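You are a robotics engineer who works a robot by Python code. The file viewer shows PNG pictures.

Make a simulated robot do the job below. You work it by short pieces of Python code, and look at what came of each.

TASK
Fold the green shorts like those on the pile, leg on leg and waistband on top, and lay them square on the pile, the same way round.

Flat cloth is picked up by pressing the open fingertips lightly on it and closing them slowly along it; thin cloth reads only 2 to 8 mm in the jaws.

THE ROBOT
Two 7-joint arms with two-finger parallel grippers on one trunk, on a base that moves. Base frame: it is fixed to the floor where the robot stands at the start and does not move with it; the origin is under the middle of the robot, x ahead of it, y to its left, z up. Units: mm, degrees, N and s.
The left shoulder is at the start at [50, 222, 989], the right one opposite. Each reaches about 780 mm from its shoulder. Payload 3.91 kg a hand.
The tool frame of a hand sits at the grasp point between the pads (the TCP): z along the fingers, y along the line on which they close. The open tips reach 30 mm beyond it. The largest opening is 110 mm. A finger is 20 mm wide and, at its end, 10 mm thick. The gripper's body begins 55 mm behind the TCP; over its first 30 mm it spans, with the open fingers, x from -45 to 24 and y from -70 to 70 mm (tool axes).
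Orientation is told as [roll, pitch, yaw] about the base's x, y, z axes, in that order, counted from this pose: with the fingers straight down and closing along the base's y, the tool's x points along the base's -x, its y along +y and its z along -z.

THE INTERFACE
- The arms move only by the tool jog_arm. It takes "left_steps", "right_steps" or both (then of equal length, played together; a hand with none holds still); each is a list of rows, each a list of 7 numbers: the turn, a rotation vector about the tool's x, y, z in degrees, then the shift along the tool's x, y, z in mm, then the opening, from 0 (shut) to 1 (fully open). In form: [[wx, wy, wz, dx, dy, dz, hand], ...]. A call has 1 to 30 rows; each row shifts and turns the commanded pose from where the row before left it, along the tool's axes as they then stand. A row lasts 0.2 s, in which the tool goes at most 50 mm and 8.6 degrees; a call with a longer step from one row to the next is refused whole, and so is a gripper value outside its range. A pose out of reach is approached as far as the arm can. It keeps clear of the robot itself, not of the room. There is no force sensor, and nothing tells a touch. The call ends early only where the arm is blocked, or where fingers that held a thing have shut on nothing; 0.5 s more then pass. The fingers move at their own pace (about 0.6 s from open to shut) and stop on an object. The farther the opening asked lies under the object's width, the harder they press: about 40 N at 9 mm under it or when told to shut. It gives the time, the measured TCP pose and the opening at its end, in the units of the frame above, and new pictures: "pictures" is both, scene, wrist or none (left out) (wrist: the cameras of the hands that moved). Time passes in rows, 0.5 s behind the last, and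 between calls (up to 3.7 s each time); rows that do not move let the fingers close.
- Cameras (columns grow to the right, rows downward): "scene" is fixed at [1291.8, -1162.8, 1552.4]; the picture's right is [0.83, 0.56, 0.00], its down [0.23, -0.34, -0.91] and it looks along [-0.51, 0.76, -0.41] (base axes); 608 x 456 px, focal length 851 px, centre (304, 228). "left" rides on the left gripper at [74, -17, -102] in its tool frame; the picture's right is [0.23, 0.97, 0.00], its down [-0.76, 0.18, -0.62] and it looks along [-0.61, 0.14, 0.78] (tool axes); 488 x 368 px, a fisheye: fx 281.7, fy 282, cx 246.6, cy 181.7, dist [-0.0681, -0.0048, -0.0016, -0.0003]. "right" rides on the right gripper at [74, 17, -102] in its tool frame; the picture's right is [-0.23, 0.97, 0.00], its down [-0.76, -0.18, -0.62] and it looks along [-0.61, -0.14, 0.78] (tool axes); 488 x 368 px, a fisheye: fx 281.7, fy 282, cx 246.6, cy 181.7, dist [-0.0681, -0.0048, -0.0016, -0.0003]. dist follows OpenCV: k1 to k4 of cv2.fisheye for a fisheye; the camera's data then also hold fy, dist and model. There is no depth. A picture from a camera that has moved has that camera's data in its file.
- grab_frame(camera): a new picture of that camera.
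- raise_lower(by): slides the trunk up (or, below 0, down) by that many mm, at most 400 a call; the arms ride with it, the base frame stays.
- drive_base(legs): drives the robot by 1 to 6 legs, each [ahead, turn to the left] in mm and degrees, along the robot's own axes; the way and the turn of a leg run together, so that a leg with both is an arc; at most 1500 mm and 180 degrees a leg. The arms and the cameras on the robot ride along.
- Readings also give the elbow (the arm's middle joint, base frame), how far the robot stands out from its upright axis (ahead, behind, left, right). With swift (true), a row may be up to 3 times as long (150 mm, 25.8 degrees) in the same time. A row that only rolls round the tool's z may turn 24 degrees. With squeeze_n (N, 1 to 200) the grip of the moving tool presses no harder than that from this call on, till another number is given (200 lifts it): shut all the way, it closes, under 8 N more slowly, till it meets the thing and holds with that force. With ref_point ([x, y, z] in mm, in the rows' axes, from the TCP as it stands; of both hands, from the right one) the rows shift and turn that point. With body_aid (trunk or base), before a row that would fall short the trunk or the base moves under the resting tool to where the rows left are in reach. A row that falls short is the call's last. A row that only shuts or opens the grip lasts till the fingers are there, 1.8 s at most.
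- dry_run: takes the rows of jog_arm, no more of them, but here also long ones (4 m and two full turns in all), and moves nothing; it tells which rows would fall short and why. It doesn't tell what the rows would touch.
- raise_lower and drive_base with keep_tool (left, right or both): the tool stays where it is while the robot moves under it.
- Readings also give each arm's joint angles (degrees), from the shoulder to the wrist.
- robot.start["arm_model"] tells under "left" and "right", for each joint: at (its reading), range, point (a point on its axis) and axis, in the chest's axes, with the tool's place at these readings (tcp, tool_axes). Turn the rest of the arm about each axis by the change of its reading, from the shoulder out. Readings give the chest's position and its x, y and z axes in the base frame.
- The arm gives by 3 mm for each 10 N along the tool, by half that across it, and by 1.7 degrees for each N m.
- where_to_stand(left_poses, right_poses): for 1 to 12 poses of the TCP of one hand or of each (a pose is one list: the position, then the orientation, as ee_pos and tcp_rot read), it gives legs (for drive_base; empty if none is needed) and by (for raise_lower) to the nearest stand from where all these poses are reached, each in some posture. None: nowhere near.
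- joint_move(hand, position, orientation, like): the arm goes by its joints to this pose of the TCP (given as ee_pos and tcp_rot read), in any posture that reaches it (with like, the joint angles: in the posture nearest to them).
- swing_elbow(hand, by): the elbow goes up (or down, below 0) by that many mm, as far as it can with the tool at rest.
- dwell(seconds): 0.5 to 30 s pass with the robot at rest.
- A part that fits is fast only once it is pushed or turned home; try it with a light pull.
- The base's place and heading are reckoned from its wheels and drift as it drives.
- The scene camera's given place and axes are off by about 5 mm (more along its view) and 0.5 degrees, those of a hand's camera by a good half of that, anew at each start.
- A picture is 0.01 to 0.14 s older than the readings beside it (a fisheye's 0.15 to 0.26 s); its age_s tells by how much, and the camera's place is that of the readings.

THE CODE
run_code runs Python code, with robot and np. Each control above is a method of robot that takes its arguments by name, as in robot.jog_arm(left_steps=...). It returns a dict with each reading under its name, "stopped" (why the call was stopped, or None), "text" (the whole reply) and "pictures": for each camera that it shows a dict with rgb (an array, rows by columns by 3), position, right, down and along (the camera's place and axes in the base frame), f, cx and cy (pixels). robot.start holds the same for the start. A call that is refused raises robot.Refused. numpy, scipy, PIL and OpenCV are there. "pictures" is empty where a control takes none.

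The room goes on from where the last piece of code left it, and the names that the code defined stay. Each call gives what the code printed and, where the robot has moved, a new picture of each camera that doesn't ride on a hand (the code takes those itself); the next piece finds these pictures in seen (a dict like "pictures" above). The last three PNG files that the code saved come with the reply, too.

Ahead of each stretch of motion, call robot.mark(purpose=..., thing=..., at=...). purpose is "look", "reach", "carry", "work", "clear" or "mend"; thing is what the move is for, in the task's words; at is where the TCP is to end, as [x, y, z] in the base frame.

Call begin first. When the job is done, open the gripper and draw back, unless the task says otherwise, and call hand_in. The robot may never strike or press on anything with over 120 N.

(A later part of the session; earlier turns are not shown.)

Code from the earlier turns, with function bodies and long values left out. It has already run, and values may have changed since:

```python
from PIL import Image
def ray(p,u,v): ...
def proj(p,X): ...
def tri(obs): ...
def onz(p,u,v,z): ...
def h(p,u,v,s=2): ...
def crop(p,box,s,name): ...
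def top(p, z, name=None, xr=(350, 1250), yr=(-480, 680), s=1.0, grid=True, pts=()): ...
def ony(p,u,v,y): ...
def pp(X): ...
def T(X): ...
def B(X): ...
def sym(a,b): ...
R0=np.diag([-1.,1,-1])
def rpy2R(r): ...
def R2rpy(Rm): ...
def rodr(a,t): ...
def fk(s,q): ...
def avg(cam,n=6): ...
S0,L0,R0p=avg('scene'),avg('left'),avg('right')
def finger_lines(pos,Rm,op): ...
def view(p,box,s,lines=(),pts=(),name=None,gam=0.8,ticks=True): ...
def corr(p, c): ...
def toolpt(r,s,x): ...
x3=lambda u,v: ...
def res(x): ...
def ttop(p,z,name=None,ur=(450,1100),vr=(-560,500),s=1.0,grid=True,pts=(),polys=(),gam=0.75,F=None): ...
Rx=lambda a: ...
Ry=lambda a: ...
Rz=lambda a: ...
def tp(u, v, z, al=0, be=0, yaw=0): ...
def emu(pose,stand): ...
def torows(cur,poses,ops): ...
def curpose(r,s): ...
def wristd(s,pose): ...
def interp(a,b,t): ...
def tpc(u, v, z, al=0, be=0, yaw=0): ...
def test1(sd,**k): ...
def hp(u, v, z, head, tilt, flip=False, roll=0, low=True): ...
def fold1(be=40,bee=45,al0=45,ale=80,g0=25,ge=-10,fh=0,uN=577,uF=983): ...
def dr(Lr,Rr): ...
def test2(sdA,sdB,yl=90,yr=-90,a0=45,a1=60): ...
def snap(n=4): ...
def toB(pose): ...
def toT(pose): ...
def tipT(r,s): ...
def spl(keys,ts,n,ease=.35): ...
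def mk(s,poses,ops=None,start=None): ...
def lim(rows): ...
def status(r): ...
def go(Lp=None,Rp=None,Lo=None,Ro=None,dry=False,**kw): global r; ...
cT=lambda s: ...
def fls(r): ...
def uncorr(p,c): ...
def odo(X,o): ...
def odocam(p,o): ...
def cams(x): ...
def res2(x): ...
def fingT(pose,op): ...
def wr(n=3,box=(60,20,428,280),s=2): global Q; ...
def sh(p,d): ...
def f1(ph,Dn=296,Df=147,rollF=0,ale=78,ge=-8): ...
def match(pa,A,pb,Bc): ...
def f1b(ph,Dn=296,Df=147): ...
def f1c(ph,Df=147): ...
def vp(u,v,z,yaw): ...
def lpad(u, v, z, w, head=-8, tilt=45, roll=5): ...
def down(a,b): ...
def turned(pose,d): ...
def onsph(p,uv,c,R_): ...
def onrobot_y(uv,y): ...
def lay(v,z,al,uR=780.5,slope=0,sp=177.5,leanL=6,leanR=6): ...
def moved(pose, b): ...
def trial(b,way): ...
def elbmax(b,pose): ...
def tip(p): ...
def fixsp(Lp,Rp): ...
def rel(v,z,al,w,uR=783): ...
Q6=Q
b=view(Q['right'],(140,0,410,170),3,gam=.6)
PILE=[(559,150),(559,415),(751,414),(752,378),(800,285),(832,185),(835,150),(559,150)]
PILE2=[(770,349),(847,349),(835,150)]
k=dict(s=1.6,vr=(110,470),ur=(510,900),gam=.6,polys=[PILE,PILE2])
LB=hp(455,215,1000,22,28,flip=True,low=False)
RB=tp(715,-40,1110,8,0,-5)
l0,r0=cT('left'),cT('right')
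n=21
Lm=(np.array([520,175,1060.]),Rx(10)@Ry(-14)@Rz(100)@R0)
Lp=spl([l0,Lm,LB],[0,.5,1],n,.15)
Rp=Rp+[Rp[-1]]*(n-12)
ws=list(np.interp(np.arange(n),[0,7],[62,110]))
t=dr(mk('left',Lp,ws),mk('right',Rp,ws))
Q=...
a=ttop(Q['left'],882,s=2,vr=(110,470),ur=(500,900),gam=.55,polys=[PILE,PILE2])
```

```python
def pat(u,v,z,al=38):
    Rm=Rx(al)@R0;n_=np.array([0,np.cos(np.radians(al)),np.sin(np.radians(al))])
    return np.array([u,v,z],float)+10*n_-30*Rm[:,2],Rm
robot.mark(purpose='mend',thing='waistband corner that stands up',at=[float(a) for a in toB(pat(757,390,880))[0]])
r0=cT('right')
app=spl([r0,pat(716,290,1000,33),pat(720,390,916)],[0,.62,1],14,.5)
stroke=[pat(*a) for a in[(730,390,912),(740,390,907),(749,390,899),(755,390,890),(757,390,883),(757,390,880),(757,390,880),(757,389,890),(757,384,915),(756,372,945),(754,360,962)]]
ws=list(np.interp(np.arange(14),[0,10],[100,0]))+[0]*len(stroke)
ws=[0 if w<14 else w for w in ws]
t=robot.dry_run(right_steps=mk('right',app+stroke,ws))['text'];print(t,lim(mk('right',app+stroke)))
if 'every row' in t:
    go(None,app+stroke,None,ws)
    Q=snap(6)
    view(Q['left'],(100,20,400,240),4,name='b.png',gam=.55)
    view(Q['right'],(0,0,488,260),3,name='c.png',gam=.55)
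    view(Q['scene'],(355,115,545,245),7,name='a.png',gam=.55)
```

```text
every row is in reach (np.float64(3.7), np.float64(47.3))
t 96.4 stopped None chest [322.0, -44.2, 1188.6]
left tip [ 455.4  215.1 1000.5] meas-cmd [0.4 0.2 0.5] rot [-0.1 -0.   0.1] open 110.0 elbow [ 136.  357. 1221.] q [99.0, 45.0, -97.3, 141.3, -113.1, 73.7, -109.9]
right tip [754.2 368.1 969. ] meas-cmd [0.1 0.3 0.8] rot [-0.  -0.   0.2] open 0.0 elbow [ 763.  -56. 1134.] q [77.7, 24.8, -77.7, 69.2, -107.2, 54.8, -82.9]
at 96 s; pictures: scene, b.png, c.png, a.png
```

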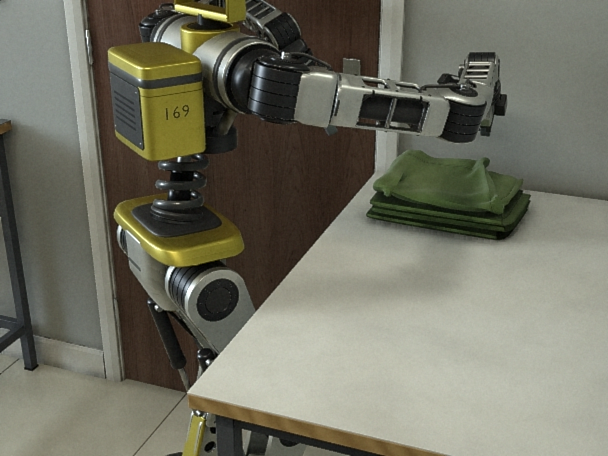

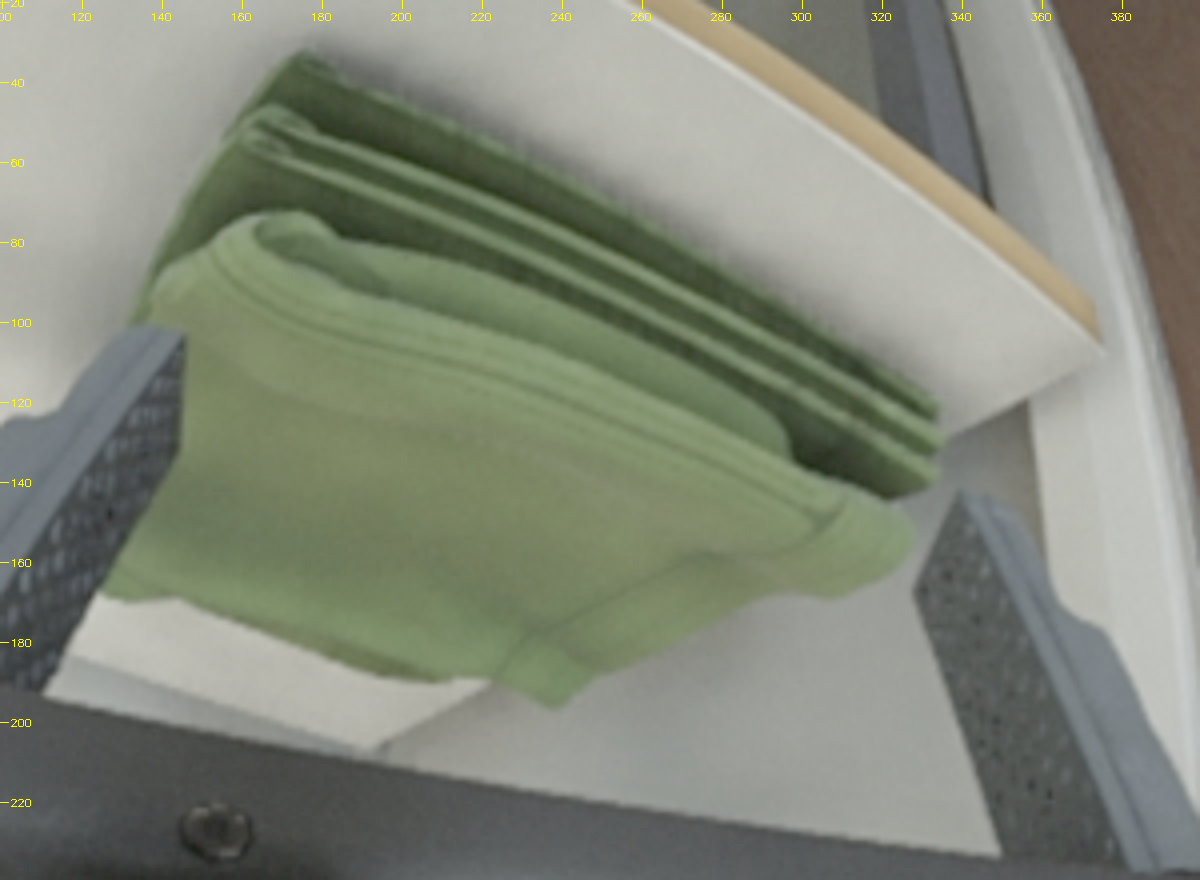

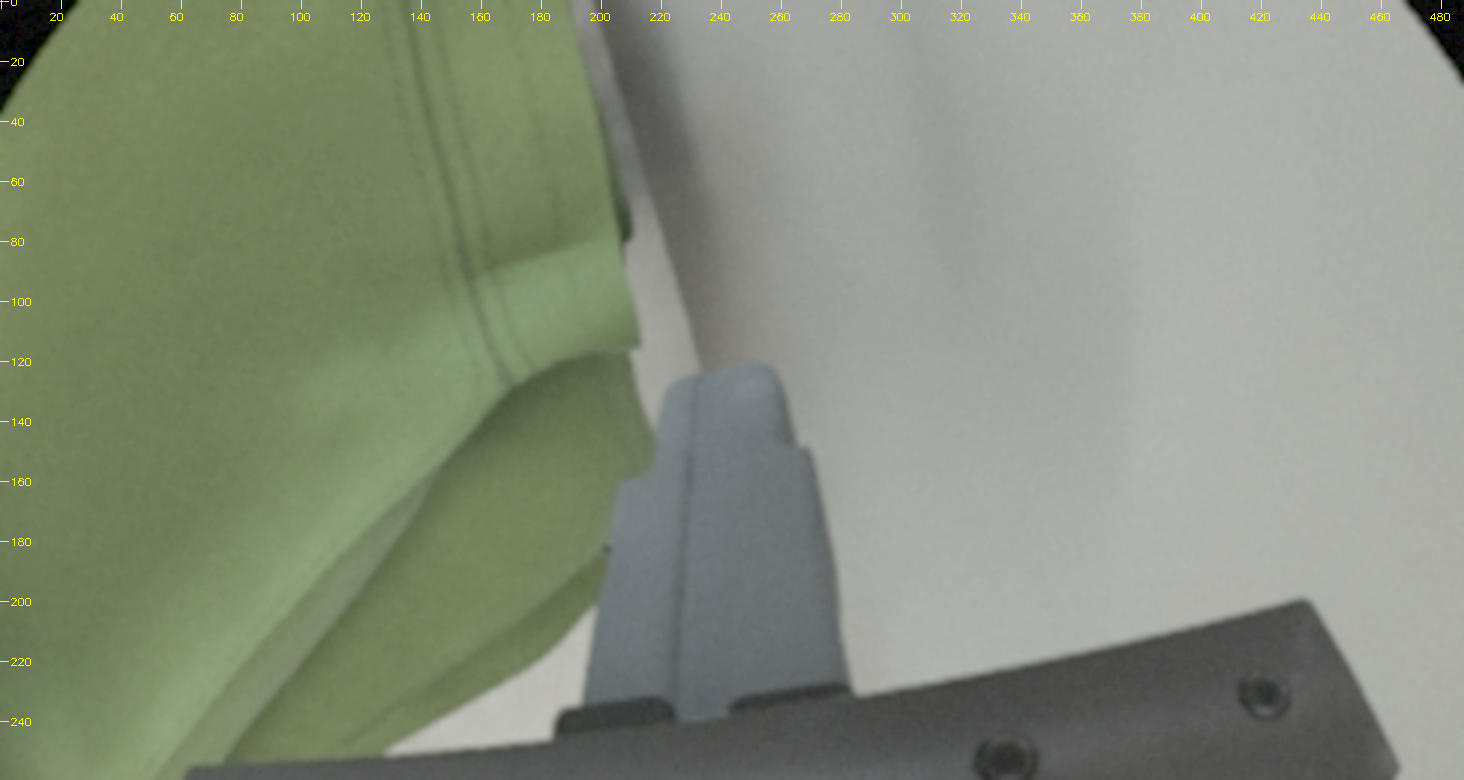

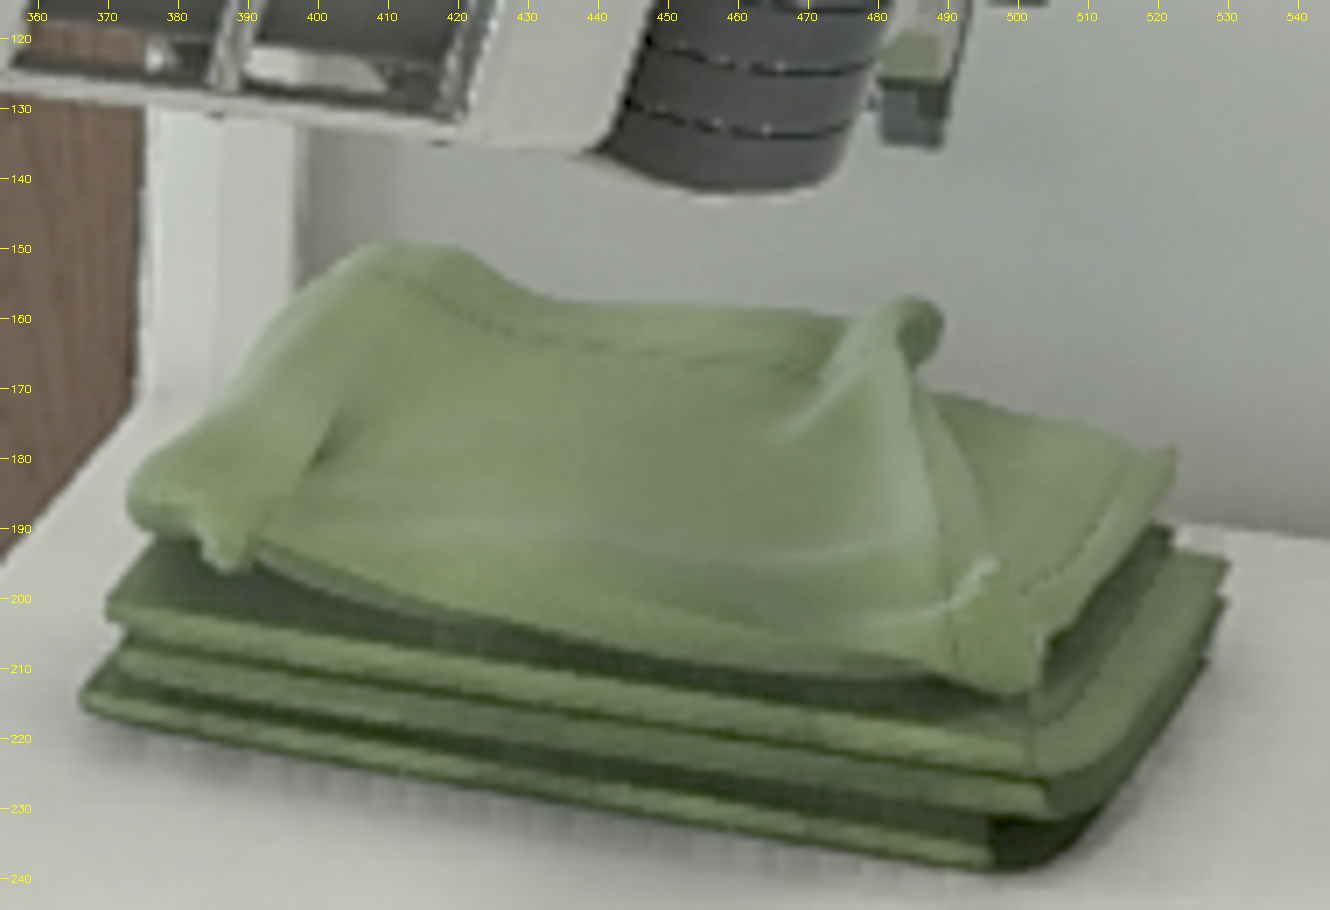

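```python
RB=tp(730,60,1090,15,0,0)
Rp=spl([cT('right'),RB],[0,1],11,.6); ws=list(np.interp(np.arange(11),[0,1,8],[0,20,110]))
print(robot.dry_run(right_steps=mk('right',Rp,ws))['text'])
print(cT('right'), RB)
```

```text
every row is in reach
(array([754.        , 349.41026328, 991.79693736]), array([[-1.00000000e+00, -6.53820003e-18, -6.68167606e-18],
       [ 1.06725573e-17,  7.88010754e-01,  6.15661475e-01],
       [ 0.00000000e+00,  6.15661475e-01, -7.88010754e-01]])) (array([ 730.        ,   52.23542865, 1118.97777479]), array([[-1.        ,  0.        ,  0.        ],
       [ 0.        ,  0.96592583,  0.25881905],
       [ 0.        ,  0.25881905, -0.96592583]]))
at 96 s; pictures: scene
```

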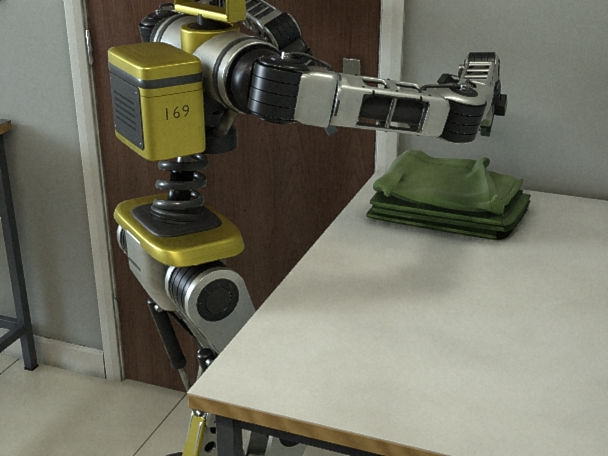

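```python
robot.mark(purpose='clear',thing='folded green shorts on the pile',at=[float(a) for a in toB(RB)[0]])
go(None,Rp,None,ws)
S=snap()
view(S['scene'],(350,120,550,260),5,name='f_scene.png')
Image.fromarray(S['right']['rgb']).resize((976,736),Image.BICUBIC).save('f_right.png')
Image.fromarray(S['left']['rgb']).resize((976,736),Image.BICUBIC).save('f_left.png')
```

```text
t 99.0 stopped None chest [322.0, -44.3, 1188.6]
left tip [ 455.4  215.  1000.6] meas-cmd [0.4 0.1 0.6] rot [-0.1 -0.   0.1] open 110.0 elbow [ 136.  357. 1221.] q [99.0, 45.0, -97.3, 141.3, -113.1, 73.7, -109.9]
right tip [ 730.4   60.5 1090.5] meas-cmd [0.2 0.5 0.5] rot [-0.2 -0.2 -0.1] open 110.0 elbow [ 806. -256. 1201.] q [92.2, 65.6, -68.3, 120.9, -81.9, 95.4, -70.8]
at 99 s; pictures: scene, f_scene.png, f_right.png, f_left.png
```

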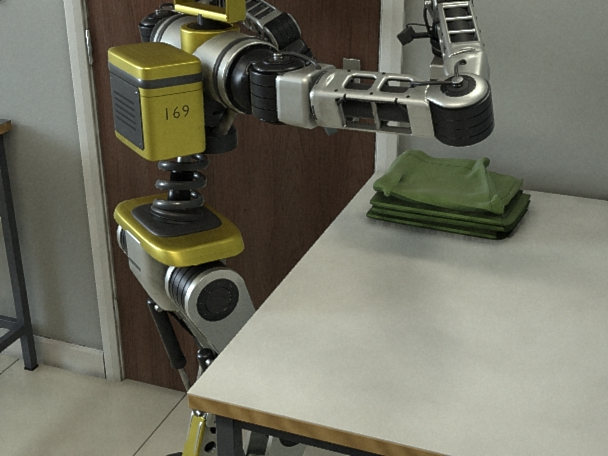

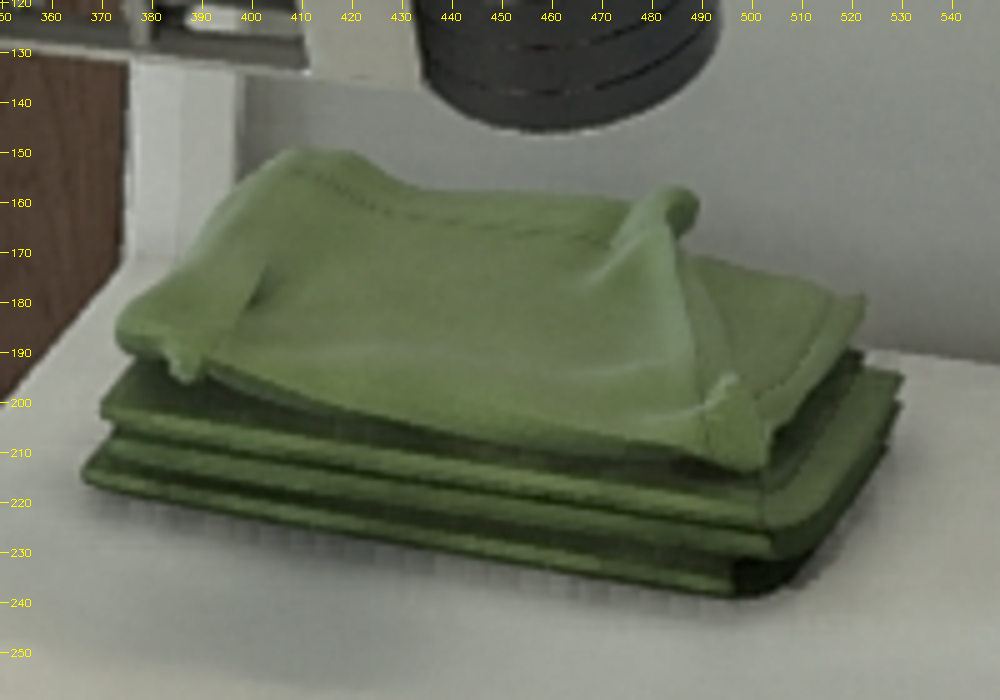

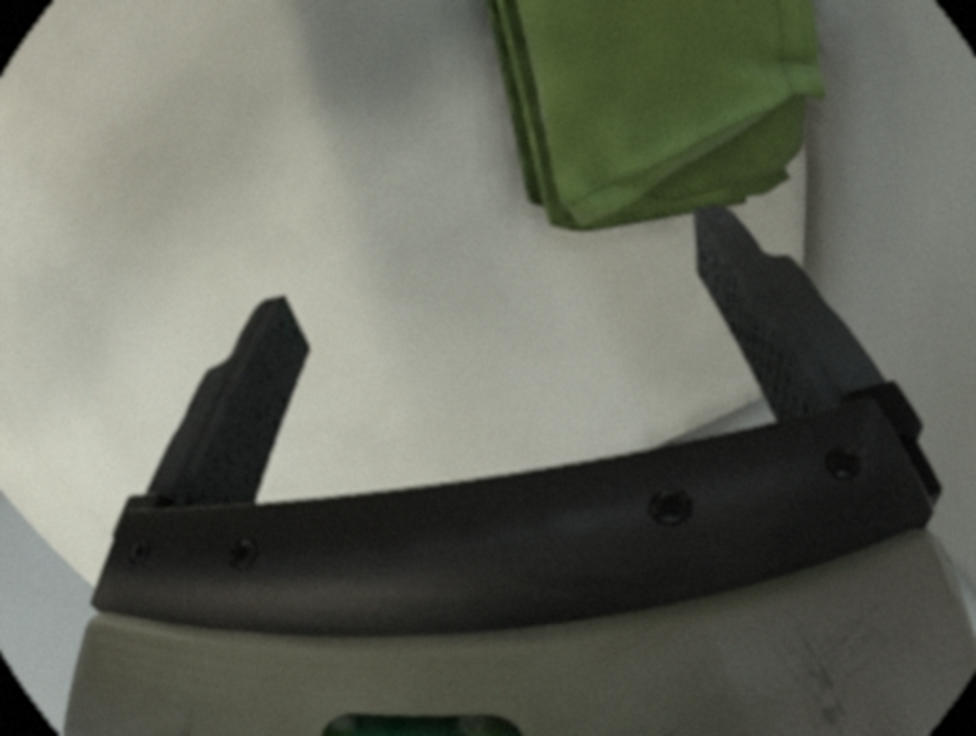

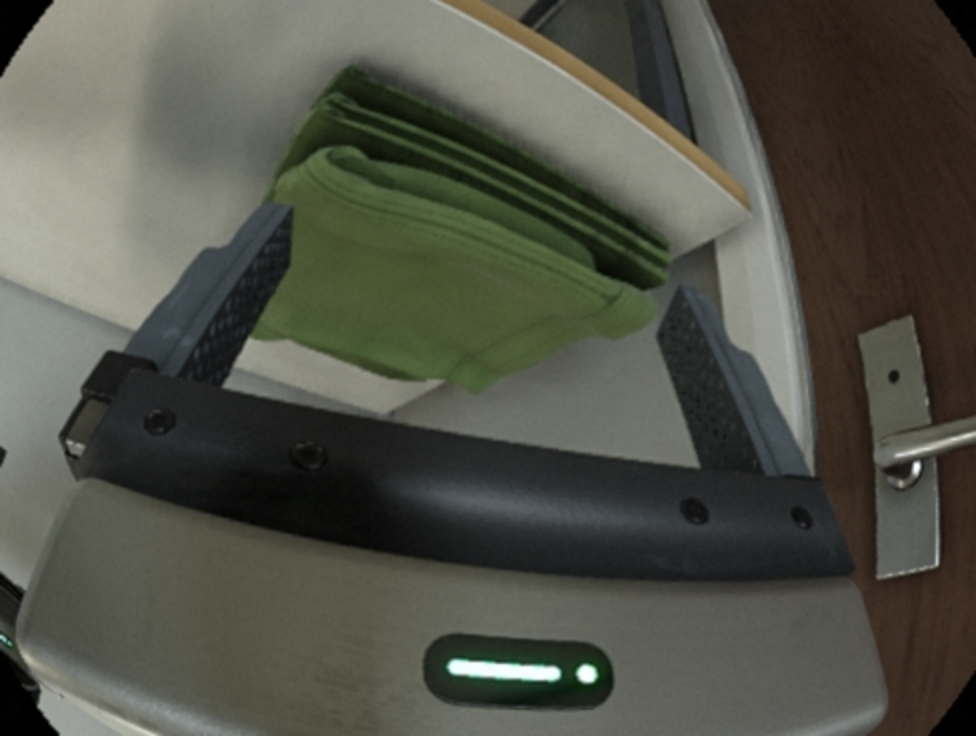

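Request:
hand_in()

```text
Handed in.
```

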